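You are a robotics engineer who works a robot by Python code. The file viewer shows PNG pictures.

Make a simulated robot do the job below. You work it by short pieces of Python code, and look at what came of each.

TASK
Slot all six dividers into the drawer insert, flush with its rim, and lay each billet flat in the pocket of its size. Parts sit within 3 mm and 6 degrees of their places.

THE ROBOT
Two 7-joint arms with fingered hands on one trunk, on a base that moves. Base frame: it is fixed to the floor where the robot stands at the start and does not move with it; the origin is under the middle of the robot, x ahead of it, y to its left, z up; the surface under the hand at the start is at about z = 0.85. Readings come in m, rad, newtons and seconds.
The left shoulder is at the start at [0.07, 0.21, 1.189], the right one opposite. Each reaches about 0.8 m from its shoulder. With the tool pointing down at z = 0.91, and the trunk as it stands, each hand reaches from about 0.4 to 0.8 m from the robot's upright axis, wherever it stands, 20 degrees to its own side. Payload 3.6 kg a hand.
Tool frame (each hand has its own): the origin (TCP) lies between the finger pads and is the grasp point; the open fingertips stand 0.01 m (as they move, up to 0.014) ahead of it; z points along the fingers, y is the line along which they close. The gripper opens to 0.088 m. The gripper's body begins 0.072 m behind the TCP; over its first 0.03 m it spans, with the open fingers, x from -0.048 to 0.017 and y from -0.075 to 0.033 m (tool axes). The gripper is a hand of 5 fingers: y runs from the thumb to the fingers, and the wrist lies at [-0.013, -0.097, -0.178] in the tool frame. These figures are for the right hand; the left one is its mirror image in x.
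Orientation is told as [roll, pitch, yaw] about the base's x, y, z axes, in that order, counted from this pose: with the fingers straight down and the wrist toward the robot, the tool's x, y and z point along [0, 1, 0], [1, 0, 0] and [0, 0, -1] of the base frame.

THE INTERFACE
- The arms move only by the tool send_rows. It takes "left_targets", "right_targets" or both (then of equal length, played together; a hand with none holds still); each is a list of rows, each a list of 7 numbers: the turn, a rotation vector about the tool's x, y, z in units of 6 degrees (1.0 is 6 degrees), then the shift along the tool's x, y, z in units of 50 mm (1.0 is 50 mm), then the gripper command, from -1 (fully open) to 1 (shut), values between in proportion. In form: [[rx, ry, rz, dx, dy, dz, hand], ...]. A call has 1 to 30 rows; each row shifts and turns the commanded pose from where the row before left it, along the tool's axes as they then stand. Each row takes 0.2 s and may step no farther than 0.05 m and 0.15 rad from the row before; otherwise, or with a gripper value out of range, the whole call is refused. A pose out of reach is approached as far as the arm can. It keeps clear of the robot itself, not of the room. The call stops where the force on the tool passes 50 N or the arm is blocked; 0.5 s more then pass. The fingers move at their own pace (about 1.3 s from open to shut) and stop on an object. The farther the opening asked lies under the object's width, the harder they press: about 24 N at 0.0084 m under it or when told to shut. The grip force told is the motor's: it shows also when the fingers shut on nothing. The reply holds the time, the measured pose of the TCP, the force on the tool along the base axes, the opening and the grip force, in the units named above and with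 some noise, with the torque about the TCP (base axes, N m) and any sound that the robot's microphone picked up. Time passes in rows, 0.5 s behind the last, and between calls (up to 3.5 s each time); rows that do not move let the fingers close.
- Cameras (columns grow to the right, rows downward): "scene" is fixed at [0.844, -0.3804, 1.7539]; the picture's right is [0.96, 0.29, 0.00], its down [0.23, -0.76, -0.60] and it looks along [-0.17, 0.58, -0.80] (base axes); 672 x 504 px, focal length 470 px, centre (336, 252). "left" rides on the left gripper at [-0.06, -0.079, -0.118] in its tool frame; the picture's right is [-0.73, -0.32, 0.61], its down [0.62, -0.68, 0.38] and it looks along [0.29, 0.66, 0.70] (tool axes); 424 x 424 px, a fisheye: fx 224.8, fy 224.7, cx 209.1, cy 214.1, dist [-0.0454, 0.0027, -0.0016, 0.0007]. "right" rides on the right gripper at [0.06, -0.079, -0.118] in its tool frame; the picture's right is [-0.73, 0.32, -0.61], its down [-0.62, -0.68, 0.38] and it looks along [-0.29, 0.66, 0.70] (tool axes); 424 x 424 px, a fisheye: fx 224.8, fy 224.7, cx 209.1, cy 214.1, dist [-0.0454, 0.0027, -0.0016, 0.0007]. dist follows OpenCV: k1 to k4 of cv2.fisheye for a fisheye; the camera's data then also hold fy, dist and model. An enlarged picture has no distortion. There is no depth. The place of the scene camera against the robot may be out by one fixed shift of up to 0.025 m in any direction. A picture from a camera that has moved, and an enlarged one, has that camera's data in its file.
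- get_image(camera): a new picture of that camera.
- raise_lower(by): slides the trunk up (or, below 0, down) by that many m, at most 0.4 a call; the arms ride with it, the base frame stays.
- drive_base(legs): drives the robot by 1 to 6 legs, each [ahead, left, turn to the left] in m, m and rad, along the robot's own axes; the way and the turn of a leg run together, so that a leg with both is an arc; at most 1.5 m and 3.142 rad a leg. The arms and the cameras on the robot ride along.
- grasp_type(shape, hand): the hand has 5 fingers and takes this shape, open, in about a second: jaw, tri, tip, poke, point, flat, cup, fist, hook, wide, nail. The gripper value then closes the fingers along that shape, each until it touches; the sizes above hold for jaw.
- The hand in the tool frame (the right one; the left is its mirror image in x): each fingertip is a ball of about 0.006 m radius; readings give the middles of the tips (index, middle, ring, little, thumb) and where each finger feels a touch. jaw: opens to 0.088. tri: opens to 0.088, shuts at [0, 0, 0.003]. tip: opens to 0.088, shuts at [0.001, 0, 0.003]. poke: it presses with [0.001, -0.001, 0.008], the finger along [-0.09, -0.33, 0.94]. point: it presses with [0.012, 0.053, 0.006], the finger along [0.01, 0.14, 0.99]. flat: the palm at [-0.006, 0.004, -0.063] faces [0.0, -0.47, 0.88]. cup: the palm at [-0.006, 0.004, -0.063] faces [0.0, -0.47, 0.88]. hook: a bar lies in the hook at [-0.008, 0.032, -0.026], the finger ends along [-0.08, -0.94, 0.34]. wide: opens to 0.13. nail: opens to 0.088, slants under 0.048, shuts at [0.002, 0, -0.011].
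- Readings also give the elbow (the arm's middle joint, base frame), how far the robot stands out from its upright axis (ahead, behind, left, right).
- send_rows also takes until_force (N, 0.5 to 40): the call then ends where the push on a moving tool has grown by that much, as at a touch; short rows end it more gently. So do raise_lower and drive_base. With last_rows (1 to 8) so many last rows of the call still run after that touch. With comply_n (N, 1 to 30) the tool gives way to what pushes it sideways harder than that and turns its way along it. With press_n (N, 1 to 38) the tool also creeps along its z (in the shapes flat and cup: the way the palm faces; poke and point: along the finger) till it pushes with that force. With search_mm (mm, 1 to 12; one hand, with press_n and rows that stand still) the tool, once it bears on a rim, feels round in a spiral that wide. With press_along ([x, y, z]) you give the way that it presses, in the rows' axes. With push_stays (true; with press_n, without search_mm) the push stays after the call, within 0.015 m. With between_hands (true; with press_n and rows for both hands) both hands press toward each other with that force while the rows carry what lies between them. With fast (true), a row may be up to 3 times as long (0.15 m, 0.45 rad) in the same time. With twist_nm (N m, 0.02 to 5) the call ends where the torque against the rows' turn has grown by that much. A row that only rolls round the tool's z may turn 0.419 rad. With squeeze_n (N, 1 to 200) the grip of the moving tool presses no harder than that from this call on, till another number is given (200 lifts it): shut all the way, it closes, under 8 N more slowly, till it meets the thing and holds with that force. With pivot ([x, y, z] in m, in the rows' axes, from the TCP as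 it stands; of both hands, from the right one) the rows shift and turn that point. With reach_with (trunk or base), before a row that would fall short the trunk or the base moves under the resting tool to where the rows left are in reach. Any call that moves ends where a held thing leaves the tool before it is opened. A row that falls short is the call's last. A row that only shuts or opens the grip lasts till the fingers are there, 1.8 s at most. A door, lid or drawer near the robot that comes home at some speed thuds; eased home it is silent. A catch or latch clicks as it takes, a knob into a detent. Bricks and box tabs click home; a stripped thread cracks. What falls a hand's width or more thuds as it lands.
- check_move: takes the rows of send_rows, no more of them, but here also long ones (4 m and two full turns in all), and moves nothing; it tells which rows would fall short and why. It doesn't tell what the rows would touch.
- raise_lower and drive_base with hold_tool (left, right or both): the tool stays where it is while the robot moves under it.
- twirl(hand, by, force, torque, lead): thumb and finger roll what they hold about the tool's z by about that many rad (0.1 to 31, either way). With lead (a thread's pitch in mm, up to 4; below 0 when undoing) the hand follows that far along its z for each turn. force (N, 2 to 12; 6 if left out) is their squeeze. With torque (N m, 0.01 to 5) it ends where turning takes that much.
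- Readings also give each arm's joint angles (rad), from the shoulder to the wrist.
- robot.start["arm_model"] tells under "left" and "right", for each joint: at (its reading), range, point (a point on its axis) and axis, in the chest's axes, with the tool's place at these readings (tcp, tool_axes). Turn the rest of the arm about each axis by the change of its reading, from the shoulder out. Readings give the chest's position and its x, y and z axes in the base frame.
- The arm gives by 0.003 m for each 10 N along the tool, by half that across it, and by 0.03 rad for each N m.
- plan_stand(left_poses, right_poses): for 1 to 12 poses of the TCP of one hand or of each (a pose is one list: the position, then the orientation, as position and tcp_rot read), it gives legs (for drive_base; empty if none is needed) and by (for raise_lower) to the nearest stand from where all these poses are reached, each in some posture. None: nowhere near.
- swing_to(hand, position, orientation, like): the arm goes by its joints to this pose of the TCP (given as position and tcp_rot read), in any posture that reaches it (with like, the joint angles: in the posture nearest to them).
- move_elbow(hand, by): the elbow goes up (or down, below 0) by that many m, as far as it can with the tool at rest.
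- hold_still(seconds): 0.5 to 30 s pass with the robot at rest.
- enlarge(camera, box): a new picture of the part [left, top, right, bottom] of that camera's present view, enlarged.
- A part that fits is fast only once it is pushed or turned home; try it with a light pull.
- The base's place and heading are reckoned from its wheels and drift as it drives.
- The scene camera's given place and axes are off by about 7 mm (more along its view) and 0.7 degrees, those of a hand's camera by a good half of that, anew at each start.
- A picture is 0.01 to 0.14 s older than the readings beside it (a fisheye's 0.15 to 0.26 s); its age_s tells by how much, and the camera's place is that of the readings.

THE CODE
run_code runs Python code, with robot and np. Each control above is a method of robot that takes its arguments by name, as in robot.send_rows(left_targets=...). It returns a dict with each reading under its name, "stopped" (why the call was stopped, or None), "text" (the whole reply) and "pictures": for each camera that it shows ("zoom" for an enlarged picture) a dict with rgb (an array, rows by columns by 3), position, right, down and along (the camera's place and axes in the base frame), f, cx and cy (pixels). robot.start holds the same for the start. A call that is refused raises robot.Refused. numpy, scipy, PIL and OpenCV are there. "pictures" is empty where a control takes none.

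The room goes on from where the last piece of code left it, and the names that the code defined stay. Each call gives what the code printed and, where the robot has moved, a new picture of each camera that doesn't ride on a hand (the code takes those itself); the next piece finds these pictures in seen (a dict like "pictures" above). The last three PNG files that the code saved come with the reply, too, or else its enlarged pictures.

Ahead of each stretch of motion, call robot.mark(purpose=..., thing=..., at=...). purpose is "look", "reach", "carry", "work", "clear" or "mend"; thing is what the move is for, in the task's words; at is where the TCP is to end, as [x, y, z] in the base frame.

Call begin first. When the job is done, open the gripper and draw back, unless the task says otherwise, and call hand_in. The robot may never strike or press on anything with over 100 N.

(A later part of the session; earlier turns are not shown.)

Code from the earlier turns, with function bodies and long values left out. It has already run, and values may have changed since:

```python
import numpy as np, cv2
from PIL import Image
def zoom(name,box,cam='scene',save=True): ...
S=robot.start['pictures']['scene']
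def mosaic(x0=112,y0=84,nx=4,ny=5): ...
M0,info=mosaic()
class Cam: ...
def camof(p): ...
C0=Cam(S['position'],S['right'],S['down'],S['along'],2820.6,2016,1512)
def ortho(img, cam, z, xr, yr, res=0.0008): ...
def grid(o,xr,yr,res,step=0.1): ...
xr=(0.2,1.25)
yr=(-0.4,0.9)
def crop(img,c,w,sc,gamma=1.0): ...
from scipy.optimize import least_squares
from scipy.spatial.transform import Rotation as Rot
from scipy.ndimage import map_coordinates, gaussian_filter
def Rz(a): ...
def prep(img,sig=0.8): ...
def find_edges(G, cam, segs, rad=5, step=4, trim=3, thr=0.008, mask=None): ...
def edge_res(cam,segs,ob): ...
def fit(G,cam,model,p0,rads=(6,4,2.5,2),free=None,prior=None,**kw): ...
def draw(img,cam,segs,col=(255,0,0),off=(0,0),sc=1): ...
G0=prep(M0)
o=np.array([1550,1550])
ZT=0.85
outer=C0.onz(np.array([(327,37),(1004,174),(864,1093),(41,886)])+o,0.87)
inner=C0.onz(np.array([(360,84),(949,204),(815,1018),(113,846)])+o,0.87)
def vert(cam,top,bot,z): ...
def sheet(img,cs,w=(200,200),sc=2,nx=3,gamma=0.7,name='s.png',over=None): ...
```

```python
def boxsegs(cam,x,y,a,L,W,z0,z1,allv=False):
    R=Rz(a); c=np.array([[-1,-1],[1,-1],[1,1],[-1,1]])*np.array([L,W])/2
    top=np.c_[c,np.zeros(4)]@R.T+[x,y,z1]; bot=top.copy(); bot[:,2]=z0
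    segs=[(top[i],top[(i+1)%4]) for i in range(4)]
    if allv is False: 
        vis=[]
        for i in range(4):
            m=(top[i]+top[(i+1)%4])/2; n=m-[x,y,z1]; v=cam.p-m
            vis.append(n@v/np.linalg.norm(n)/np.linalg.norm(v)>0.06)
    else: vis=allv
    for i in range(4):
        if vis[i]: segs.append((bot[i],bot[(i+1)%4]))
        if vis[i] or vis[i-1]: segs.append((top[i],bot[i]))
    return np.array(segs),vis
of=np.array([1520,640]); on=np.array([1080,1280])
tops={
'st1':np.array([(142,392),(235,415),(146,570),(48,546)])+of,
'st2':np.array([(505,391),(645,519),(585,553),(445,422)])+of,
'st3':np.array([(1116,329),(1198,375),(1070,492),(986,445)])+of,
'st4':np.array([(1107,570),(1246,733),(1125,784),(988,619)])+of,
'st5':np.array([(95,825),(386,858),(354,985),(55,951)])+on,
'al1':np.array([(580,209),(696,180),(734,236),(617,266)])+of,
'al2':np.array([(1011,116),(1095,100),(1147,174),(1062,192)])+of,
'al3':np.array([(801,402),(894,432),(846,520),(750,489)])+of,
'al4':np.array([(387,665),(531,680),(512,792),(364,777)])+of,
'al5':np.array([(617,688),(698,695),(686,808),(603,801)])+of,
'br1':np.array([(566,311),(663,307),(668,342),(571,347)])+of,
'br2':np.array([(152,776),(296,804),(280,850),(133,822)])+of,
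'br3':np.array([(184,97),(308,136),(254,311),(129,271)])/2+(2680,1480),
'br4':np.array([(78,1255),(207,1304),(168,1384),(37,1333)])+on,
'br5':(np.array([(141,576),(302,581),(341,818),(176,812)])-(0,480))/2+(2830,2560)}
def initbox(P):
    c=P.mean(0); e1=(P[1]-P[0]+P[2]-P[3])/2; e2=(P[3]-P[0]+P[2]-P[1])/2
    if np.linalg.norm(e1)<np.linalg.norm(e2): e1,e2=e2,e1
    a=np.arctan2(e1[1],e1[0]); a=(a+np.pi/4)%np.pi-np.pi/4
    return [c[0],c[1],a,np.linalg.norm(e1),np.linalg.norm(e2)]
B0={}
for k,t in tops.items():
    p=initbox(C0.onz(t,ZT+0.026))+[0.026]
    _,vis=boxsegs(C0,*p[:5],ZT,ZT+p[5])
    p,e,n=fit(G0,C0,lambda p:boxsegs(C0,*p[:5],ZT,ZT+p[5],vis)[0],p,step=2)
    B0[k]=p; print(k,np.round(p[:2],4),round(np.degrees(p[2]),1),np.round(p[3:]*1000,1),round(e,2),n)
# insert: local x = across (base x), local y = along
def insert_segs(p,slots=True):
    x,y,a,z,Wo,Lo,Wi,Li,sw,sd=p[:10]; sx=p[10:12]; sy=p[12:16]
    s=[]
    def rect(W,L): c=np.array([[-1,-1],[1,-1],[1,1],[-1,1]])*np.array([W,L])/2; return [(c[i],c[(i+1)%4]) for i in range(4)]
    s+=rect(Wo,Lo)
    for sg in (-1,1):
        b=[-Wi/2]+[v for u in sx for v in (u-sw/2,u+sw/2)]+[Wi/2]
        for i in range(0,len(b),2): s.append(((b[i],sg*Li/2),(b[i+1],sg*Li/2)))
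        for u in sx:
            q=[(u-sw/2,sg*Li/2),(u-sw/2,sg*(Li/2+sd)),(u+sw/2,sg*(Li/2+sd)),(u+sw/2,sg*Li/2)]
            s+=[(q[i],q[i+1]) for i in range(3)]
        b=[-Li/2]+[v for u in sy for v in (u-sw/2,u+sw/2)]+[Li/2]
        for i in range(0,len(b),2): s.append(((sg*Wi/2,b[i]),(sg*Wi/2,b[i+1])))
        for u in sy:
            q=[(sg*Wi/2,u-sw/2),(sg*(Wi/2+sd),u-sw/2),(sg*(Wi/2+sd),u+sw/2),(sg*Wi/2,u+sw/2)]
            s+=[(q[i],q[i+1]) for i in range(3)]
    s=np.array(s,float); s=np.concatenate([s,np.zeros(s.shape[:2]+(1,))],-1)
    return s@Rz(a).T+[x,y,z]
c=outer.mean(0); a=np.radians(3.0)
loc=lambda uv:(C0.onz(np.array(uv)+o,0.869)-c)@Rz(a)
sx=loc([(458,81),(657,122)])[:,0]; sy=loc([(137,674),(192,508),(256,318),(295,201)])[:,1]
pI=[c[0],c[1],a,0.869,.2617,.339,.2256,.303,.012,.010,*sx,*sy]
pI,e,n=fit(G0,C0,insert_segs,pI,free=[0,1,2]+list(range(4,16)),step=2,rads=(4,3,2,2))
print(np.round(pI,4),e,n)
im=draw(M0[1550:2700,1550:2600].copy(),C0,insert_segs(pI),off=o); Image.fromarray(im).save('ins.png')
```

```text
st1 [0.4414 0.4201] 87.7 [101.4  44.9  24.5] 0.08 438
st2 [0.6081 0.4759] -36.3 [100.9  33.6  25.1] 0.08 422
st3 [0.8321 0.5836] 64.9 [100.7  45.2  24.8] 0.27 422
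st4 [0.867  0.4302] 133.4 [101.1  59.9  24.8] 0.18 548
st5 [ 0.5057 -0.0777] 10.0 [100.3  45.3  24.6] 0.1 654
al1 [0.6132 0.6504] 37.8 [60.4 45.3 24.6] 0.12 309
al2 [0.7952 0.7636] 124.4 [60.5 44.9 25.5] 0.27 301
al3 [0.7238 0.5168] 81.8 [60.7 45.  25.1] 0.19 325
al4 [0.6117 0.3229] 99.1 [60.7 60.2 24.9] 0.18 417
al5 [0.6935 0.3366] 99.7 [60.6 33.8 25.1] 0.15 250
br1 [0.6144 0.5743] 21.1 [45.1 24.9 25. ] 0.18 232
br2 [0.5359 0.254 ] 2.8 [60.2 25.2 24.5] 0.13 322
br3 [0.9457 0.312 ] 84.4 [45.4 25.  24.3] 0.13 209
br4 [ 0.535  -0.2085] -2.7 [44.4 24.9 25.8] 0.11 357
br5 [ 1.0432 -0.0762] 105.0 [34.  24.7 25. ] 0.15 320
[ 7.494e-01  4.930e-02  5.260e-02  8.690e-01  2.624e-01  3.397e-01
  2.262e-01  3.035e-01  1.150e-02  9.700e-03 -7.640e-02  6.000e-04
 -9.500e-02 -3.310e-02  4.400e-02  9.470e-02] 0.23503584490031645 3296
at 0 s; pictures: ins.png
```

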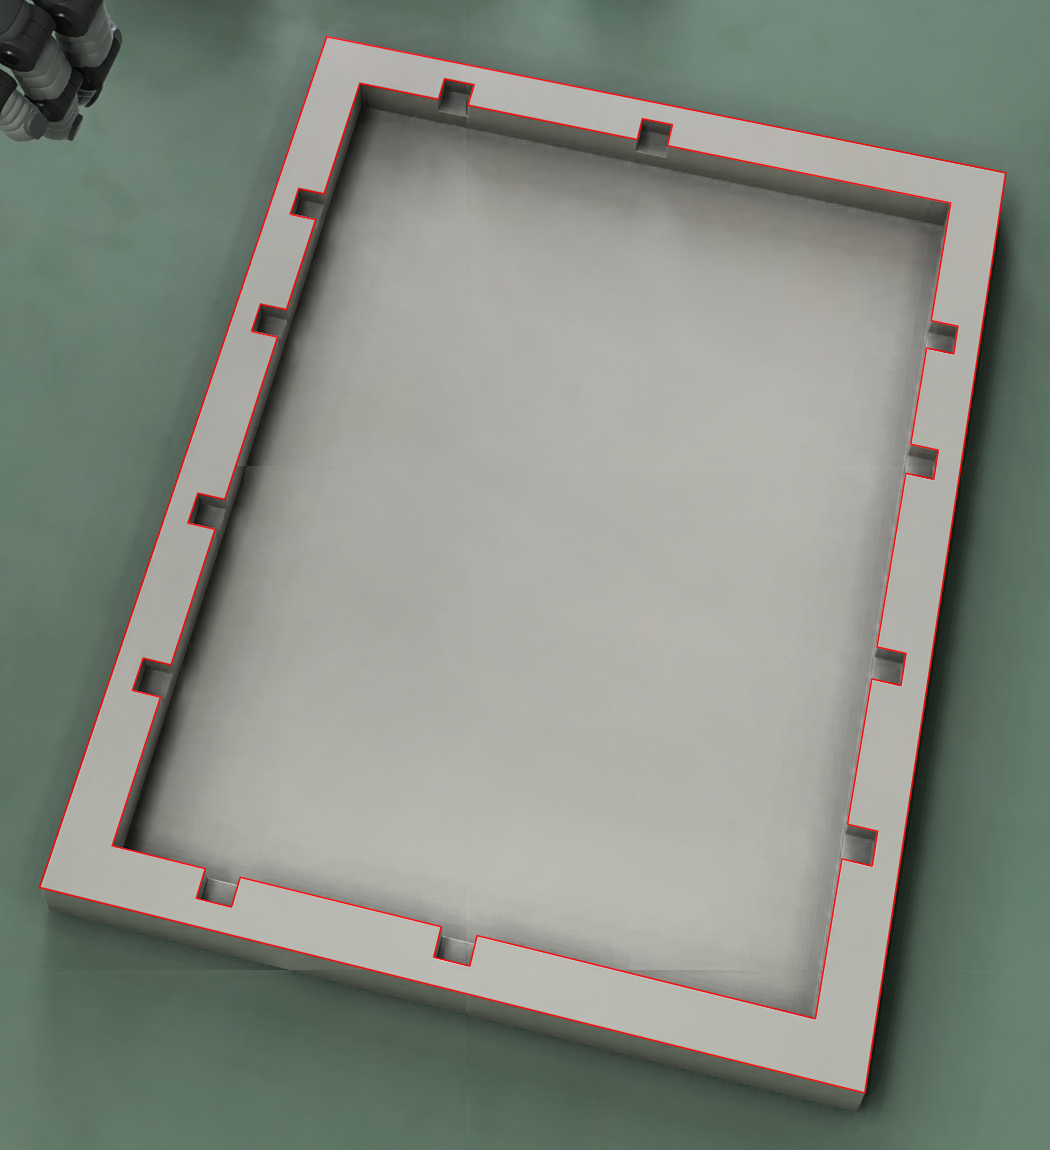

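```python
od=np.array([2600,1600])
def dv(pts,z=0.865): return C0.onz(np.array(pts,float),z)
# L1 top edges, middle of the top face
pts=np.array([(91,48),(120,247),(129,288),(155,468),(163,512),(202,767),(210,815),(235,980),(244,1032),(285,1306)])/1.5+od
P=dv(pts); s=np.linalg.norm(P-P[0],axis=1); print('L1',P[0],P[-1],np.round(s*1000,1),np.round((s[1:-1:2]+s[2:-1:2])/2*1000-s[-1]*500,1))
pts=np.array([(366,297),(555,1291)])/1.5+od
P=dv(pts); print('S4',P,np.linalg.norm(P[1]-P[0]))
pts=np.array([(232,673),(218,531),(220,505),(213,393),(211,368)])+on
P=dv(pts); print('L2',P[0],np.round(np.linalg.norm(P-P[0],axis=1)*1000,1))
print('S1',dv(np.array([(364,528),(438,27)])+on))
print('S2',dv(np.array([(319,633),(347,250)])+of)); print('S3',dv(np.array([(814,375),(808,43)])+of))
a=np.hstack([crop(M0,(1860,1090),(100,440),3,0.6)[0],crop(M0,(2330,860),(100,440),3,0.6)[0],crop(M0,(1470,1640),(100,440),3,0.6)[0],crop(M0,(1300,1760),(100,440),3,0.6)[0]])
Image.fromarray(a).save('s.png')
r=robot.get_image(camera='right'); pr=r['pictures']['right']; print({k:v for k,v in pr.items() if k!='rgb'})
pl=robot.get_image(camera='left')['pictures']['left']
Image.fromarray(np.hstack([pl['rgb'],pr['rgb']])).resize((1696,848),Image.LANCZOS).save('h.png')
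```

```text
L1 [0.90271323 0.28113372 0.865     ] [ 0.99173373 -0.02695103  0.865     ] [  0.   59.8  71.6 121.6 133.4 198.5 210.2 249.2 261.  320.7] [-94.7 -32.9  44.   94.8]
S4 [[ 0.97876524  0.22661991  0.865     ]
 [ 1.04564156 -0.00742904  0.865     ]] 0.24341600373531638
L2 [0.46763395 0.00594866 0.865     ] [  0.   60.   71.  121.7 133.5]
S1 [[0.48814025 0.07437879 0.865     ]
 [0.41886974 0.30815435 0.865     ]]
S2 [[0.54133609 0.36498016 0.865     ]
 [0.47483517 0.59978549 0.865     ]]
S3 [[0.70642302 0.57971038 0.865     ]
 [0.6488607  0.81805402 0.865     ]]
{'position': array([0.4897, 0.0557, 1.2542]), 'right': array([ 0.3238, -0.7242,  0.6089]), 'down': array([-0.681 , -0.6251, -0.3813]), 'along': array([ 0.6567, -0.2912, -0.6956]), 'f': 224.8, 'cx': 209.1, 'cy': 214.1, 'fy': 224.7, 'dist': array([-0.0454,  0.0027, -0.0016,  0.0007]), 'model': 'fisheye', 'age_s': 0.179}
at 0 s; pictures: s.png, h.png
```

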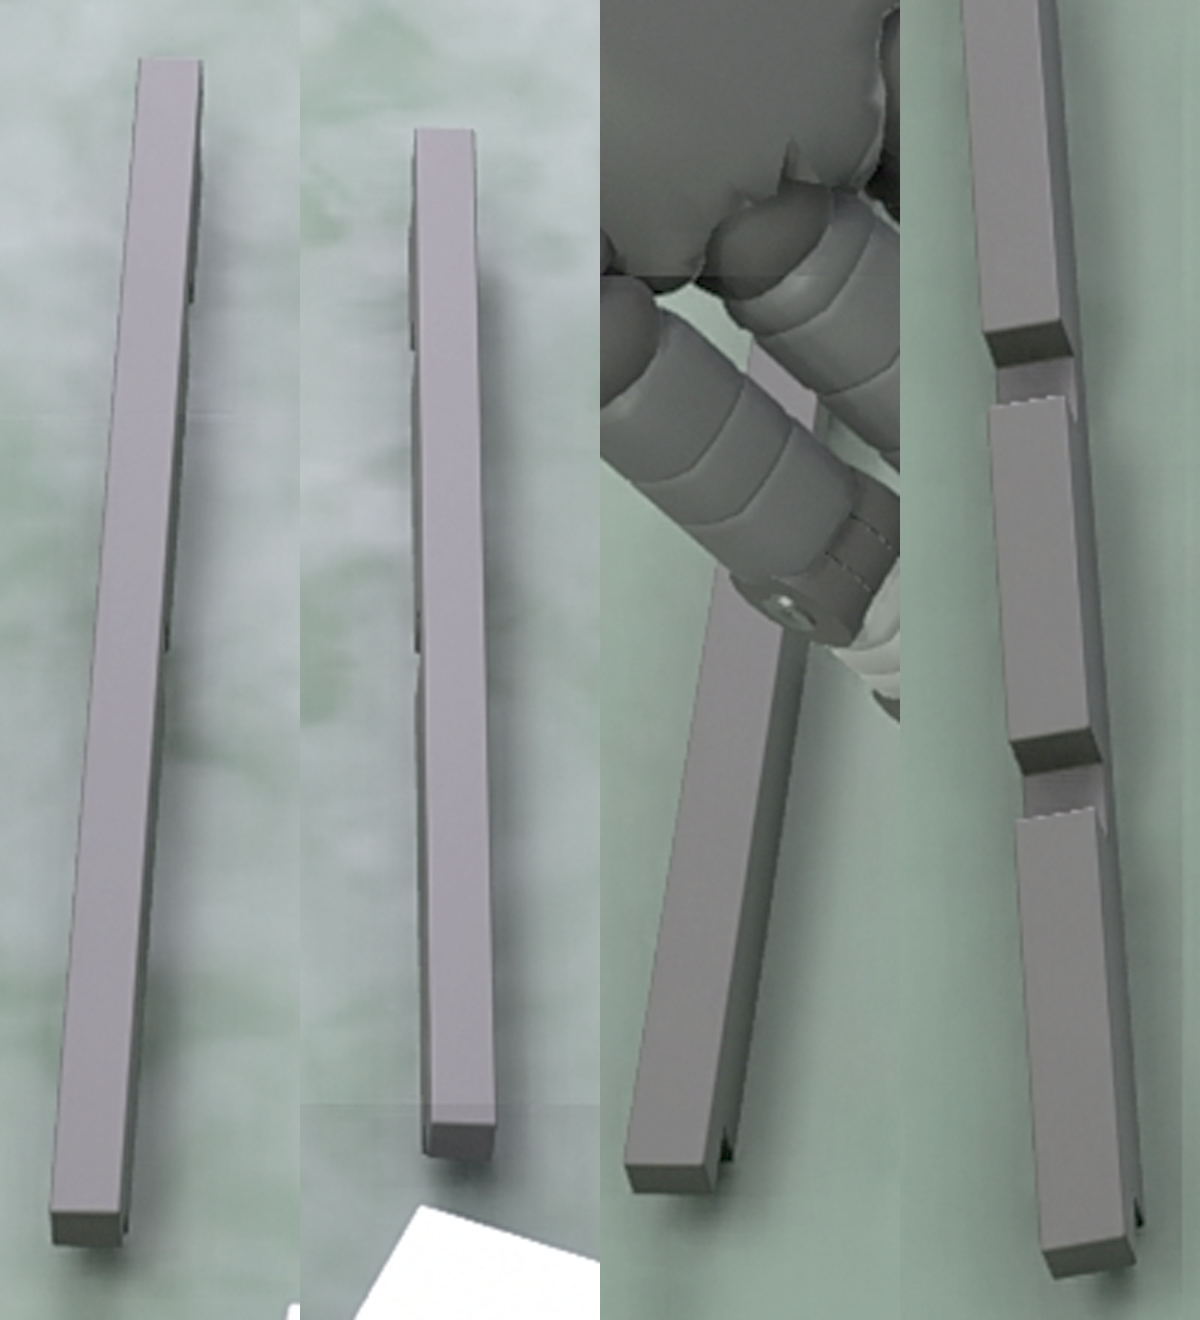

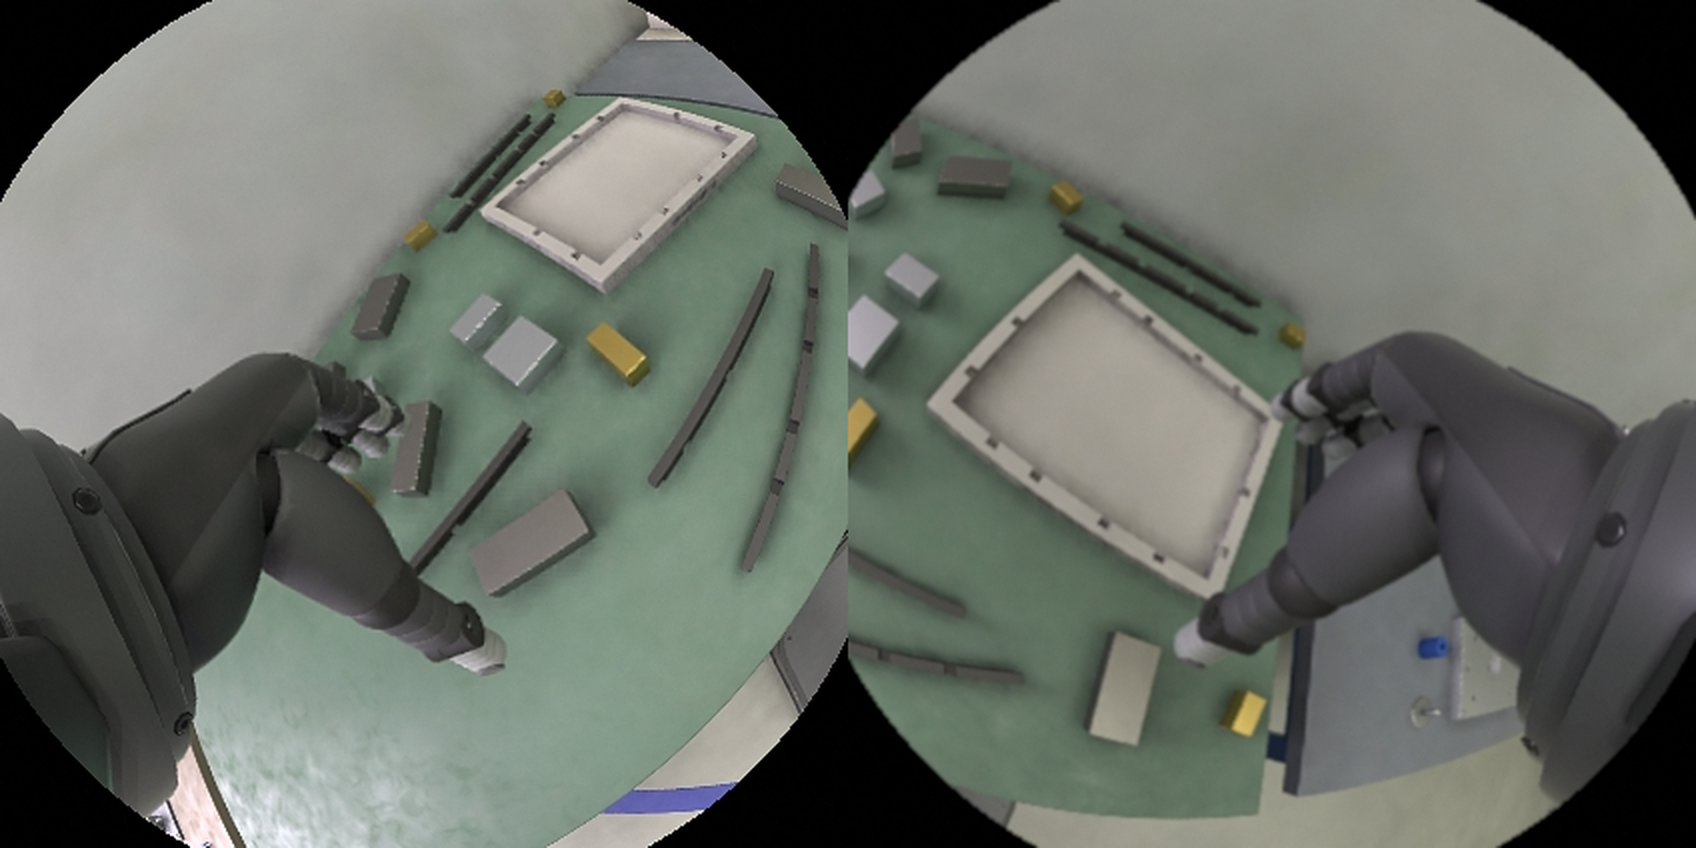

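```python
z1=zoom('r1',[0,150,280,504]); z2=zoom('r2',[0,0,280,210])
z3=robot.enlarge(camera='right',box=[150,180,424,424])['pictures']['zoom']; Image.fromarray(z3['rgb']).save('r3.png')
print({k:v for k,v in z3.items() if k!='rgb'},z3['rgb'].shape)
print(robot.plan_stand(right_poses=[[1.043,-0.076,0.868,0,0,0.26]]))
print(robot.plan_stand(left_poses=[[1.012,0.11,0.862,0,0,0.28]]))
```

```text
{'position': array([0.4897, 0.0557, 1.2542]), 'right': array([ 0.3238, -0.7242,  0.6089]), 'down': array([-0.681 , -0.6251, -0.3813]), 'along': array([ 0.6567, -0.2912, -0.6956]), 'f': 164.2, 'cx': 71.6, 'cy': 71.6, 'age_s': 0.179} (424, 424, 3)
{'stopped': None, 'text': 'legs: [[0.3, 0.075, 0.0], [0.0, 0.0, 0.524]]\nby: -0.1', 'legs': [[0.3, 0.075, 0.0], [0.0, 0.0, 0.524]], 'by': -0.1, 'pictures': {}}
{'stopped': None, 'text': 'legs: [[0.225, 0.0, 0.0], [0.0, 0.0, -0.524]]\nby: -0.1', 'legs': [[0.225, 0.0, 0.0], [0.0, 0.0, -0.524]], 'by': -0.1, 'pictures': {}}
at 0 s; pictures: scene, r1.png, r2.png, r3.png
```

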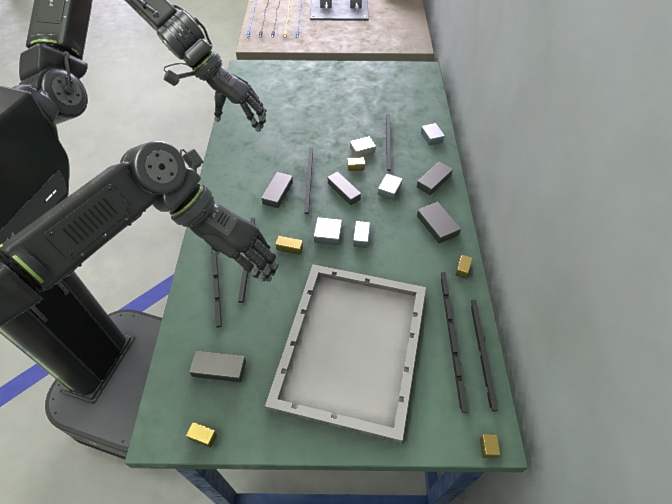

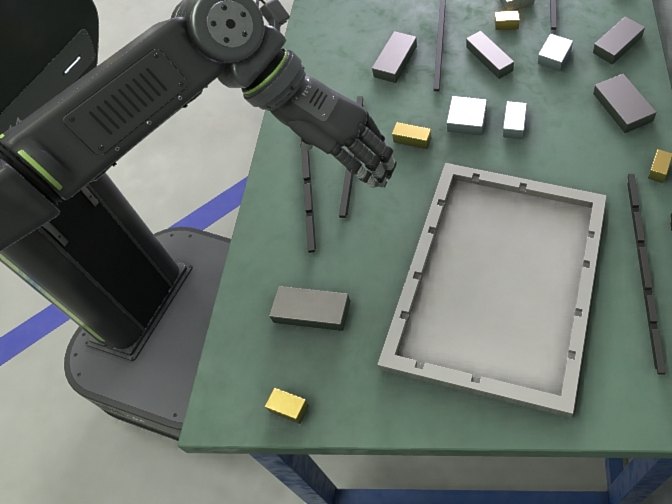

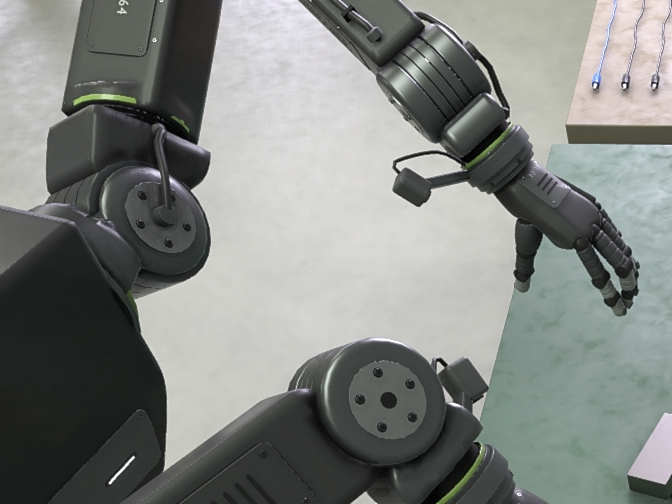

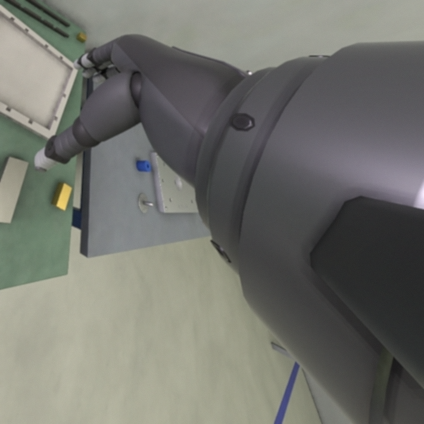

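```python
Cs=camof(S)
def ony(cam,uv,y):
    d=cam.ray(np.array(uv,float)); t=(y-cam.p[1])/d[1]; return cam.p+d*t
c2=camof(z2); c1=camof(z1)
print('led',ony(c2,(122,470),0), 'chest', ony(c2,(165,400),0.1),ony(c2,(160,500),0.0))
for z in (0.1,0.15,0.2,0.25,0.3,0.35):
    print(z,np.round(c1.onz(np.array([(135,360),(191,266),(87,345),(178,442),(190,228),(66,370)],float),z)[:,:2],3).tolist())
print(C0.onz(np.array([(670+80,500+2275),(670+2495,500+2300),(670+620,500+240),(670+2000,500+10)],float),0.85))
Image.fromarray(grid(ortho(S['rgb'],Cs,0.25,(-0.5,1.3),(-0.6,0.7),0.002),(-0.5,1.3),(-0.6,0.7),0.002)).save('o.png')
zoom('r1',[0,60,150,260]);zoom('r3',[130,440,290,504])
```

```text
led [0.24236049 0.         1.19689508] chest [0.18363076 0.1        1.15720646] [0.25936042 0.         1.17211161]
0.1 [[-0.144, -0.07], [-0.149, 0.199], [-0.283, -0.072], [0.064, -0.208], [-0.216, 0.303], [-0.293, -0.141]]
0.15 [[-0.114, -0.08], [-0.119, 0.181], [-0.249, -0.081], [0.088, -0.213], [-0.184, 0.282], [-0.258, -0.148]]
0.2 [[-0.084, -0.089], [-0.089, 0.164], [-0.215, -0.091], [0.111, -0.219], [-0.152, 0.261], [-0.224, -0.156]]
0.25 [[-0.054, -0.098], [-0.059, 0.146], [-0.18, -0.1], [0.135, -0.224], [-0.12, 0.241], [-0.19, -0.163]]
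0.3 [[-0.025, -0.108], [-0.029, 0.129], [-0.146, -0.109], [0.158, -0.229], [-0.088, 0.22], [-0.155, -0.17]]
0.35 [[0.005, -0.117], [0.001, 0.111], [-0.112, -0.119], [0.182, -0.234], [-0.056, 0.199], [-0.121, -0.177]]
[[ 0.41957669 -0.2893039   0.85      ]
 [ 1.11422179 -0.08737548  0.85      ]
 [ 0.15156972  0.64067857  0.85      ]
 [ 0.79133378  1.04284601  0.85      ]]
at 0 s; pictures: o.png, r1.png, r3.png
```

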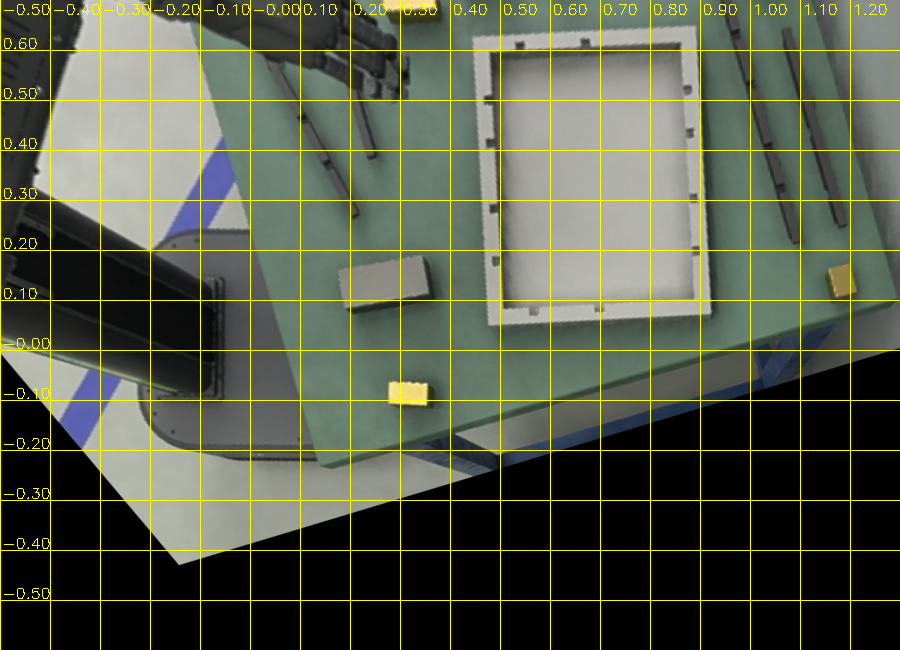

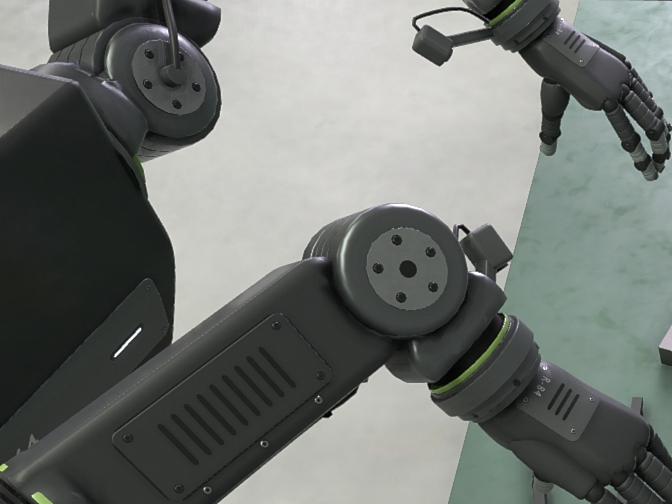

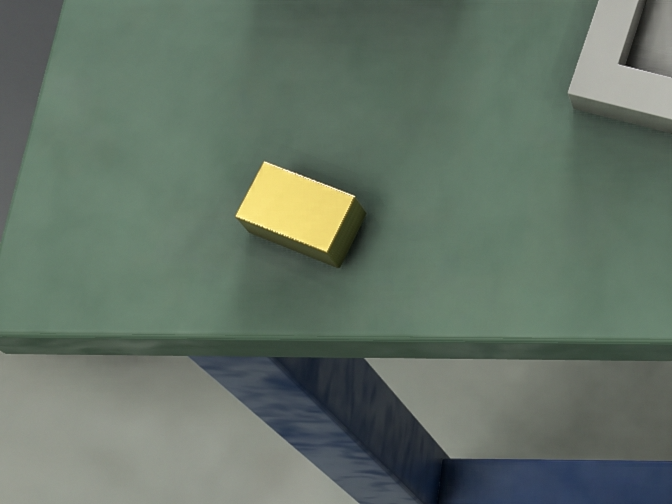

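```python
AM=robot.start['arm_model']
R0=np.array([[0,1,0],[1,0,0],[0,0,-1.]]).T   # columns: tool axes
def Rtool(rpy): return Rot.from_euler('xyz',rpy).as_matrix()@R0
def rpy_of(R): return Rot.from_matrix(R@R0.T).as_euler('xyz')
def rod(a,t):
    K=np.array([[0,-a[2],a[1]],[a[2],0,-a[0]],[-a[1],a[0],0]]); return np.eye(3)+np.sin(t)*K+(1-np.cos(t))*K@K
class Arm:
    def __init__(s,m):
        s.q0=np.array(m['at']); s.lim=np.array(m['range']); s.pt=np.array(m['point']); s.ax=np.array(m['axis']); s.ax/=np.linalg.norm(s.ax,axis=1)[:,None]
        s.tcp=np.array(m['tcp']); u,_,vt=np.linalg.svd(np.array(m['tool_axes']).T); s.R=u@vt
    def fk(s,q):
        R=np.eye(3); t=np.zeros(3); P=[];A=[]
        for i in range(7):
            P.append(R@s.pt[i]+t); A.append(R@s.ax[i])
            Ri=rod(s.ax[i],q[i]-s.q0[i]); t=t+R@(s.pt[i]-Ri@s.pt[i]); R=R@Ri
        return R@s.tcp+t,R@s.R,np.array(P),np.array(A)
    def ik(s,p,R,q,it=60,mg=0.03):
        q=q.copy(); lo=s.lim[:,0]+mg; hi=s.lim[:,1]-mg
        for k in range(it):
            x,Rr,P,A=s.fk(q); e=np.r_[p-x,0.3*Rot.from_matrix(R@Rr.T).as_rotvec()]
            if np.abs(e).max()<2e-4: return q,True
            J=np.vstack([np.cross(A,x-P).T,0.3*A.T])
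            dq=J.T@np.linalg.solve(J@J.T+1e-4*np.eye(6),e)
            blk=((q<=lo+1e-6)&(dq<0))|((q>=hi-1e-6)&(dq>0))
            if blk.any():
                J[:,blk]=0; dq=J.T@np.linalg.solve(J@J.T+1e-4*np.eye(6),e)
            dq*=min(1,0.4/(np.abs(dq).max()+1e-9)); q=np.clip(q+dq,lo,hi)
        return q,False
ARM={h:Arm(AM[h]) for h in ('left','right')}
for h in ARM:
    x,R,P,A=ARM[h].fk(ARM[h].q0); print(h,np.linalg.norm(P[3]-P[1]),np.linalg.norm(P[5]-P[3]),R.T@(P[5]-x))
rng=np.random.default_rng(0)
def to_chest(stand,p,R):
    x,y,hd,z=stand; Q=Rz(hd); return Q.T@(np.array(p)-[x,y,z]),Q.T@R
def margin(a,q): return np.minimum(q-a.lim[:,0],a.lim[:,1]-q)
def okbody(h,q,z):
    x,R,P,A=ARM[h].fk(q); sg=1 if h=='left' else -1
    pts=np.vstack([P[3]+(P[5]-P[3])*t for t in (0,.33,.66,1)]+[(P[5]+x)/2])
    d=np.maximum(np.maximum(pts[:,0]-0.2,np.abs(pts[:,1])-0.13),-0.18-pts[:,2])
    return d.min()>0.05 and (pts[:4,2]+z).min()>0.97
def sols(h,stand,p,R,n=10):
    a=ARM[h]; pc,Rc=to_chest(stand,p,R); out=[]
    w=pc+Rc@np.array([0.013*(1 if h=='left' else -1),-0.097,-0.178])
    if np.linalg.norm(w-a.pt[1])>0.62: return []
    for i in range(n):
        q=a.lim[:,0]+rng.random(7)*(a.lim[:,1]-a.lim[:,0]) if i else a.q0
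        q,ok=a.ik(pc,Rc,q,40)
        if ok and okbody(h,q,stand[3]): out.append((margin(a,q).min(),q))
    return sorted(out,key=lambda t:-t[0])
TO=np.array([0.42,-0.289]); TA=np.radians(16.2)
def tb(u,v): return TO+Rz(TA)[:2,:2]@[u,v]
def ins(lx,ly,z=0): return np.r_[pI[:2]+Rz(pI[2])[:2,:2]@[lx,ly],z]
import time; t0=time.time()
pg=np.array([0.947,0.127,0.862]); pp=ins(-0.0764,0,0.866)
for h in ('right','left'):
  for (u,v,hd) in [(-0.05,0.45,0),(-0.05,0.45,-25),(-0.05,0.4,25),(-0.05,0.55,-40)]:
    for z in (1.19,1.3,1.4):
        st=(*tb(u,v),TA+np.radians(hd),z)
        a=sols(h,st,pg,Rtool([0,0,np.radians(16)])); b=sols(h,st,pp,Rtool([0,0,np.radians(183)]))
        print(h,u,v,hd,z,[(round(t[0][0],2),np.round(t[0][1],1).tolist()) if t else None for t in (a,b)])
print(time.time()-t0)
```

```text
left 0.3081749827614175 0.2926470228790992 [ 0.01264067 -0.0969125  -0.1778045 ]
right 0.30817133221635007 0.292731976387958 [-0.01254154 -0.09691496 -0.17783852]
right -0.05 0.45 0 1.19 [(np.float64(0.68), [1.5, 0.5, -1.9, 1.2, -2.1, 0.7, -2.2]), (np.float64(0.04), [1.6, 0.7, -2.1, 1.7, -1.0, 1.4, 1.0])]
right -0.05 0.45 0 1.3 [(np.float64(0.59), [1.3, 0.4, -2.0, 0.8, -2.1, 0.5, -2.2]), (np.float64(0.03), [1.2, 0.7, -1.9, 1.4, -1.2, 1.4, 0.9])]
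right -0.05 0.45 0 1.4 [None, (np.float64(0.21), [1.2, 0.4, -2.4, 1.0, 2.3, -1.1, -2.6])]
right -0.05 0.45 -25 1.19 [None, (np.float64(0.04), [1.8, -0.1, -2.5, 1.2, -0.4, 1.4, 0.5])]
right -0.05 0.45 -25 1.3 [None, (np.float64(0.03), [1.4, -0.2, -2.5, 0.8, -0.6, 1.4, 0.5])]
right -0.05 0.45 -25 1.4 [None, None]
right -0.05 0.4 25 1.19 [(np.float64(0.52), [1.5, 1.2, -2.0, 1.6, -2.3, 0.8, -1.8]), (np.float64(0.21), [-0.9, 2.2, 0.2, 2.0, -0.8, 0.9, 0.9])]
right -0.05 0.4 25 1.3 [(np.float64(0.52), [0.4, 0.9, -0.7, 1.4, 0.5, -0.9, 0.9]), (np.float64(0.22), [1.0, 1.2, -1.7, 1.8, -1.3, 1.2, 1.1])]
right -0.05 0.4 25 1.4 [(np.float64(0.74), [0.3, 0.5, -0.3, 1.0, 0.2, -0.7, 0.6]), (np.float64(0.16), [1.2, -0.2, 2.3, 1.4, -1.7, -1.2, 2.6])]
right -0.05 0.55 -40 1.19 [None, None]
right -0.05 0.55 -40 1.3 [None, None]
right -0.05 0.55 -40 1.4 [None, None]
left -0.05 0.45 0 1.19 [None, None]
left -0.05 0.45 0 1.3 [None, None]
left -0.05 0.45 0 1.4 [None, None]
left -0.05 0.45 -25 1.19 [(np.float64(0.42), [1.5, 0.1, -2.1, 0.9, 1.2, -0.9, 1.5]), (np.float64(0.14), [1.7, -0.0, -2.4, 1.1, -0.4, 1.3, 0.9])]
left -0.05 0.45 -25 1.3 [None, (np.float64(0.12), [1.4, -0.1, -2.4, 0.8, -0.5, 1.3, 0.8])]
left -0.05 0.45 -25 1.4 [None, None]
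left -0.05 0.4 25 1.19 [None, None]
left -0.05 0.4 25 1.3 [None, None]
left -0.05 0.4 25 1.4 [None, None]
left -0.05 0.55 -40 1.19 [(np.float64(0.41), [1.5, 0.2, -2.2, 0.7, 1.3, -1.0, 1.5]), (np.float64(0.1), [1.6, 0.0, -2.4, 1.0, -0.4, 1.3, 0.9])]
left -0.05 0.55 -40 1.3 [None, (np.float64(0.03), [1.3, -0.1, -2.5, 0.5, 2.8, -1.4, -2.4])]
left -0.05 0.55 -40 1.4 [None, None]
5.019204378128052
at 0 s; pictures: none, as the robot has not moved
```

```python
np.set_printoptions(suppress=True,linewidth=160,precision=4)
for h in ARM:
    x,R,P,A=ARM[h].fk(np.zeros(7)); print(h,x,'\n',R,'\n',np.c_[P,A])
print(robot.check_move(right_targets=[[0,0,-2,1,-3,4,0]])['text'])
```

```text
left [ 0.0396  0.1971 -0.7979] 
 [[-0.0003  0.8001 -0.5999]
 [ 1.      0.0008  0.0006]
 [ 0.0009 -0.5999 -0.8001]] 
 [[ 0.0674  0.1409  0.0005  0.     -1.     -0.0012]
 [ 0.0674  0.2089  0.0005  1.      0.      0.0022]
 [ 0.0677  0.209  -0.0915 -0.0023 -0.0012  1.    ]
 [ 0.0972  0.2093 -0.3062  0.0002 -1.     -0.0011]
 [ 0.0683  0.2094 -0.3995 -0.0024 -0.001   1.    ]
 [ 0.0688  0.2095 -0.5975  0.0002 -1.     -0.0009]
 [ 0.0689  0.2096 -0.6525 -0.0023 -0.001   1.    ]]
right [ 0.0394 -0.198  -0.7985] 
 [[-0.      0.7999 -0.6002]
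 [ 1.      0.0007  0.0009]
 [ 0.0012 -0.6002 -0.7999]] 
 [[ 0.0674 -0.1438  0.0001  0.     -1.     -0.0012]
 [ 0.0674 -0.2117  0.     -1.     -0.     -0.0022]
 [ 0.0677 -0.2115 -0.092   0.0022  0.0012 -1.    ]
 [ 0.0972 -0.2112 -0.3067 -0.0001 -1.     -0.0012]
 [ 0.0683 -0.2111 -0.4     0.0022  0.0012 -1.    ]
 [ 0.0686 -0.2109 -0.5981  0.     -1.     -0.0012]
 [ 0.0688 -0.2108 -0.6531  0.0021  0.0012 -1.    ]]
every row is in reach
right fingertips at the last pose, as now bent (base frame): [[0.464, 0.058, 0.936], [0.468, 0.044, 0.935], [0.471, 0.03, 0.938], [0.472, 0.017, 0.954], [0.368, 0.032, 0.937]]
at 0 s; pictures: scene
```

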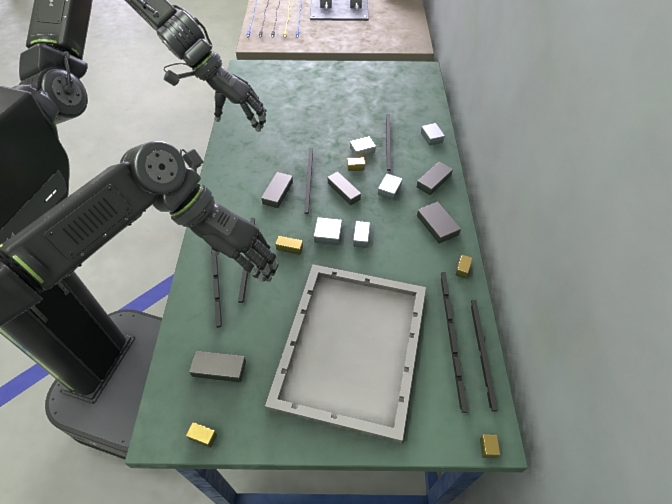

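```python
def RyN(t):
    t=np.asarray(t,float); c,s=np.cos(t),np.sin(t); z=np.zeros_like(t); o=np.ones_like(t)
    return np.stack([np.stack([c,z,s],-1),np.stack([z,o,z],-1),np.stack([-s,z,c],-1)],-2)
Rt0=np.array([[0,0.8,-0.6],[1,0,0],[0,-0.6,-0.8]])
E0=np.array([0.0295,0,-0.3067]); F0=np.array([-0.0295,0,-0.2913]); LIM=ARM['right'].lim
q4s=np.linspace(0.2,2.51,300); d4=np.linalg.norm(E0+RyN(-q4s)@F0,axis=1)
PSI=np.linspace(-np.pi,np.pi,72,endpoint=False)
def aik(h,stand,p,R):
    s=1 if h=='left' else -1
    pc,Rc=to_chest(stand,p,R); sh=np.array([0.0674,0.21*s,0])
    W=pc+Rc@np.array([0.0126*s,-0.0969,-0.1778]); w=W-sh; d=np.linalg.norm(w)
    if d>d4[0] or d<d4[-1]: return None
    q4=np.interp(-d,-d4,q4s); R4=RyN(-q4); w0=E0+R4@F0
    a=w/d; b=np.cross(a,[0,0,1.]); b/=np.linalg.norm(b)+1e-9; c=np.cross(a,b)
    a0=w0/np.linalg.norm(w0); b0=np.array([0,1.,0]); B0_=np.stack([a0,b0,np.cross(a0,b0)],1)
    bb=np.cos(PSI)[:,None]*b+np.sin(PSI)[:,None]*c
    Rs=np.stack([np.tile(a,(len(PSI),1)),bb,np.cross(a,bb)],-1)@B0_.T
    Rw=np.swapaxes(Rs@R4,1,2)@(Rc@Rt0.T)
    el=sh+Rs@E0
    wrap=lambda t,lo:(t-lo)%(2*np.pi)+lo
    out=[]
    for k1 in (0,1):
        be=np.arcsin(np.clip(-Rs[:,1,2],-1,1)); al=np.arctan2(Rs[:,0,2],Rs[:,2,2]); ga=np.arctan2(Rs[:,1,0],Rs[:,1,1])
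        if k1: be=np.pi-be; al=al+np.pi; ga=ga+np.pi
        for k2 in (0,1):
            b2=np.arccos(np.clip(Rw[:,2,2],-1,1)); a2=np.arctan2(Rw[:,1,2],Rw[:,0,2]); g2=np.arctan2(Rw[:,2,1],-Rw[:,2,0])
            if k2: b2=-b2; a2=a2+np.pi; g2=g2+np.pi
            out.append(np.stack([wrap(-al,-2.2),wrap(s*be,-2.0),wrap(s*ga,-np.pi),np.full_like(al,q4),wrap(s*a2,-np.pi),-b2,wrap(s*g2,-np.pi)],-1))
    Q=np.array(out); m=np.minimum(Q-LIM[:,0],LIM[:,1]-Q); m[...,3]=np.minimum(m[...,3],q4-0.35); m=m.min(-1)
    pts=np.concatenate([el[:,None]+(W-el)[:,None]*np.array([0,.33,.66,1])[None,:,None],np.tile((W+pc)/2,(len(PSI),1,1))],1)
    dd=np.maximum(np.maximum(pts[...,0]-0.22,np.abs(pts[...,1])-0.14),-0.2-pts[...,2]).min(1)
    bad=(dd<0.05)|(el[:,2]+stand[3]<0.99)
    m[:,bad]=-1
    return Q,m,el
def best(h,stand,p,R,br=None):
    r=aik(h,stand,p,R)
    if r is None: return -1,None
    Q,m,_=r
    if br is not None: Q=Q[br];m=m[br]
    i=np.unravel_index(m.argmax(),m.shape); return m[i],Q[i]
Y=lambda d,pitch=0,roll=0: Rtool(np.radians([roll,pitch,d]))
st0=(0.003,0.002,0,1.1886)
m,q=best('right',st0,[0.5693,-0.0071,1.1379],Y(0)); print(m,q,ARM['right'].fk(q)[0]+[0.003,0.002,1.1886])
m,q=best('left',st0,[0.3792,0.3668,1.0843],Y(0)); print(m,q,ARM['left'].fk(q)[0]+[0.003,0.002,1.1886])
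CX=[-0.0973,-0.0379,0.0594]; CY=[-0.1259,-0.064,0.0055,0.0694,0.1257]; SY=pI[12:16]
GR={'L1':((0.947,0.127),[16]),'L2':((0.39,0.147),[29]),'S1':((0.453,0.191),[16.5]),'S2':((0.508,0.482),[16]),'S3':((0.678,0.699),[13.6]),'S4':((1.012,0.11),[16])}
for k,p in B0.items():
    a=np.degrees(p[2]); w=lambda t:(t+90)%180-90
    ys=[w(a+90)]+([w(a)] if k[:2]!='st' else [])
    ys+= [y+180 for y in ys if y<-55]+[y-180 for y in ys if y>80]
    GR[k]=(tuple(p[:2]),ys)
def report(u,v,hd,z):
    st=(*tb(u,v),np.radians(hd),z); print('STAND',u,v,hd,z,np.round(st[:2],3))
    for h in ('right','left'):
        print(' ',h,'grasp:',' '.join(f"{k}@{y:.0f}({best(h,st,[*g[0],0.868],Y(y))[0]:.1f})" for k,g in GR.items() for y in g[1] if best(h,st,[*g[0],0.868],Y(y))[0]>0.08))
        for y in (3,93 if h=='right' else -87):
            print('    place',y,[[round(float(best(h,st,ins(cx,cy,0.876),Y(y))[0]),1) for cy in CY] for cx in CX])
report(-0.322,0.395,0,1.19)
for a in [(-0.15,0.45,16,1.19),(-0.05,0.45,16,1.19),(-0.05,0.55,0,1.19),(-0.05,0.6,16,1.19),(-0.05,0.4,40,1.25)]: report(*a)
```

```text
0.38772725091365867 [ 2.3267  0.2115 -2.1779  1.5862  1.6922 -0.9894  1.304 ] [ 0.5686 -0.009   1.1389]
0.1425776532063172 [ 2.7952 -0.1294  2.3287  2.3707 -1.5766 -0.7153 -2.0072] [0.3785 0.3652 1.0856]
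STAND -0.322 0.395 0 1.19 [0.001 0.   ]
  right grasp: L2@29(0.3) S1@16(0.2) st5@100(0.6) br4@87(0.5) br4@-3(0.5)
    place 3 [[0.6, 0.6, 0.4, 0.1, -1.0], [0.4, 0.2, -1.0, -1.0, -1.0], [-1.0, -1.0, -1.0, -1.0, -1.0]]
    place 93 [[-1.0, -1.0, -1.0, -1.0, -1.0], [-1.0, -1.0, -1.0, -1.0, -1.0], [-1.0, -1.0, -1.0, -1.0, -1.0]]
  left grasp: S1@16(0.2) S2@16(0.8) st1@-2(0.6) st2@54(0.5) st5@-80(0.7) al4@9(0.7) al4@99(0.1) al5@10(0.6) br1@21(0.3) br2@-87(0.5) br2@3(0.5)
    place 3 [[0.2, 0.4, 0.5, 0.6, 0.6], [-1.0, -1.0, 0.3, 0.5, 0.6], [-1.0, -1.0, -1.0, -1.0, -1.0]]
    place -87 [[-1.0, -1.0, -1.0, -1.0, -1.0], [-1.0, -1.0, -1.0, -1.0, -1.0], [-1.0, -1.0, -1.0, -1.0, -1.0]]
STAND -0.15 0.45 16 1.19 [0.15  0.101]
  right grasp: st2@54(0.1) st5@100(0.3) al4@9(0.3) al4@99(0.7) al5@10(0.3) al5@100(0.5) br2@3(0.2) br2@93(0.6) br4@87(0.5) br4@-93(0.2)
    place 3 [[0.3, 0.3, 0.3, 0.2, 0.3], [0.5, 0.4, 0.3, 0.3, 0.3], [0.6, 0.5, 0.5, 0.5, 0.5]]
    place 93 [[0.5, 0.6, 0.7, 0.7, 0.7], [0.5, 0.6, 0.6, 0.7, 0.7], [0.3, 0.4, 0.4, 0.4, 0.3]]
  left grasp: S2@16(0.3) S3@14(0.4) st1@-2(0.1) st2@54(0.2) st5@-80(0.2) al1@38(0.6) al3@-8(0.7) al3@82(0.2) al4@9(0.4) al4@-81(0.6) al5@10(0.5) al5@-80(0.4) br1@-69(0.3) br1@21(0.7) br2@-87(0.7) br2@3(0.3) br2@93(0.1)
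    place 3 [[-0.3, 0.0, 0.2, 0.3, 0.4], [-1.0, -0.1, 0.2, 0.3, 0.5], [-1.0, -1.0, -1.0, -0.0, 0.2]]
    place -87 [[-1.0, 0.1, 0.3, 0.5, 0.6], [-1.0, -1.0, -1.0, 0.3, 0.4], [-1.0, -1.0, -1.0, -1.0, -1.0]]
STAND -0.05 0.45 16 1.19 [0.246 0.129]
  right grasp: L1@16(0.7) S4@16(0.3) st2@54(0.2) al4@9(0.2) al4@99(0.7) al5@10(0.3) al5@100(0.7) br2@93(0.3) br4@87(0.4)
    place 3 [[-1.0, -1.0, 0.0, 0.1, 0.1], [0.2, 0.2, 0.2, 0.2, 0.2], [0.5, 0.4, 0.4, 0.3, 0.3]]
    place 93 [[0.5, 0.4, 0.3, 0.4, 0.4], [0.6, 0.6, 0.6, 0.6, 0.6], [0.5, 0.5, 0.6, 0.7, 0.7]]
  left grasp: S3@14(0.8) st3@-25(0.2) st4@43(0.4) al1@-52(0.5) al1@38(0.5) al3@-8(0.8) al3@82(0.2) al4@9(0.2) al4@-81(0.6) al4@99(0.1) al5@10(0.4) al5@-80(0.6) br1@-69(0.4) br1@21(0.5) br2@-87(0.3) br2@93(0.1)
    place 3 [[-1.0, -0.0, 0.1, 0.2, 0.3], [-1.0, -0.0, 0.1, 0.3, 0.4], [-1.0, -0.3, 0.1, 0.3, 0.4]]
    place -87 [[-0.0, 0.2, 0.4, 0.6, 0.7], [-0.2, 0.1, 0.3, 0.5, 0.6], [-1.0, -1.0, -1.0, 0.2, 0.4]]
STAND -0.05 0.55 0 1.19 [0.219 0.225]
  right grasp: L1@16(0.2) st2@54(0.2) st5@100(0.4) al4@9(0.3) al4@99(0.7) al5@10(0.3) al5@100(0.6) br2@93(0.4) br4@87(0.5) br4@-3(0.3) br4@-93(0.3)
    place 3 [[0.3, 0.3, 0.2, 0.3, 0.2], [0.5, 0.5, 0.4, 0.3, 0.3], [0.7, 0.6, 0.5, 0.5, 0.5]]
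    place 93 [[0.4, 0.5, 0.6, 0.6, 0.7], [0.4, 0.5, 0.5, 0.6, 0.6], [0.1, 0.3, 0.4, 0.5, 0.5]]
  left grasp: S3@14(0.7) st3@-25(0.8) st4@43(0.3) st5@-80(0.1) al1@-52(0.8) al1@38(0.3) al2@34(0.7) al3@-8(0.6) al3@-98(0.3) al4@9(0.1) al4@-81(0.4) al4@99(0.1) al5@10(0.3) al5@-80(0.7) br1@-69(0.6) br1@21(0.2) br2@-87(0.2) br2@93(0.1) br3@-6(0.2)
    place 3 [[-1.0, -0.1, 0.1, 0.2, 0.3], [-1.0, -0.1, 0.1, 0.3, 0.3], [-1.0, -1.0, 0.1, 0.3, 0.4]]
    place -87 [[-0.1, 0.2, 0.5, 0.7, 0.7], [-1.0, 0.1, 0.4, 0.6, 0.7], [-1.0, -1.0, -1.0, 0.3, 0.5]]
STAND -0.05 0.6 16 1.19 [0.205 0.273]
  right grasp: L1@16(0.7) st2@54(0.5) st4@43(0.5) st5@100(0.5) al3@-8(0.2) al3@82(0.6) al4@9(0.1) al4@-81(0.1) al4@99(0.5) al5@10(0.3) al5@100(0.7) br1@21(0.2) br1@111(0.4) br2@-87(0.1) br2@93(0.1) br3@-6(0.3) br4@87(0.4) br4@-3(0.4) br4@-93(0.3)
    place 3 [[0.3, 0.2, 0.1, 0.1, 0.1], [0.5, 0.4, 0.3, 0.3, 0.3], [0.8, 0.7, 0.6, 0.5, 0.5]]
    place 93 [[0.5, 0.7, 0.5, 0.5, 0.5], [0.3, 0.4, 0.5, 0.6, 0.6], [0.1, 0.3, 0.4, 0.5, 0.6]]
  left grasp: S3@14(0.6) st2@54(0.1) st3@-25(0.4) al1@-52(0.7) al1@38(0.3) al2@34(0.6) al3@-8(0.6) al3@82(0.1) al3@-98(0.3) al4@9(0.3) al4@-81(0.7) al5@10(0.4) al5@-80(0.6) br1@-69(0.6) br1@21(0.3) br2@-87(0.6)
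    place 3 [[-1.0, -1.0, -1.0, -0.1, 0.1], [-1.0, -1.0, -1.0, -0.1, 0.1], [-1.0, -1.0, -1.0, -1.0, -0.2]]
    place -87 [[-1.0, -1.0, -0.2, 0.1, 0.3], [-1.0, -1.0, -1.0, -0.1, 0.2], [-1.0, -1.0, -1.0, -1.0, -1.0]]
STAND -0.05 0.4 40 1.25 [0.26  0.081]
  right grasp: L1@16(0.7) S4@16(0.8) st2@54(0.4) st4@43(0.5) al3@82(0.5) al4@9(0.1) al4@99(0.6) al5@10(0.2) al5@100(0.8) br2@-87(0.2) br2@93(0.2) br3@-6(0.4) br4@87(0.4) br5@15(0.7)
    place 3 [[-1.0, -1.0, -1.0, -1.0, -1.0], [0.1, 0.1, 0.0, -0.0, 0.0], [0.4, 0.3, 0.3, 0.2, 0.2]]
    place 93 [[0.3, 0.3, 0.2, 0.2, 0.3], [0.5, 0.4, 0.4, 0.4, 0.4], [0.8, 0.8, 0.8, 0.8, 0.8]]
  left grasp: S2@16(0.5) st1@-2(0.2) st2@54(0.3) al1@38(0.7) al3@-8(0.6) al3@82(0.3) al4@9(0.4) al4@-81(0.6) al5@10(0.6) al5@-80(0.4) br1@21(0.7) br1@111(0.1) br2@-87(0.6)
    place 3 [[-1.0, -1.0, -1.0, -1.0, 0.3], [-1.0, -1.0, -0.1, 0.1, 0.3], [-1.0, -1.0, -1.0, -0.2, -0.0]]
    place -87 [[-1.0, -0.2, 0.1, 0.2, 0.4], [-1.0, -1.0, -0.2, 0.0, 0.1], [-1.0, -1.0, -1.0, -1.0, -1.0]]
at 0 s; pictures: none, as the robot has not moved
```

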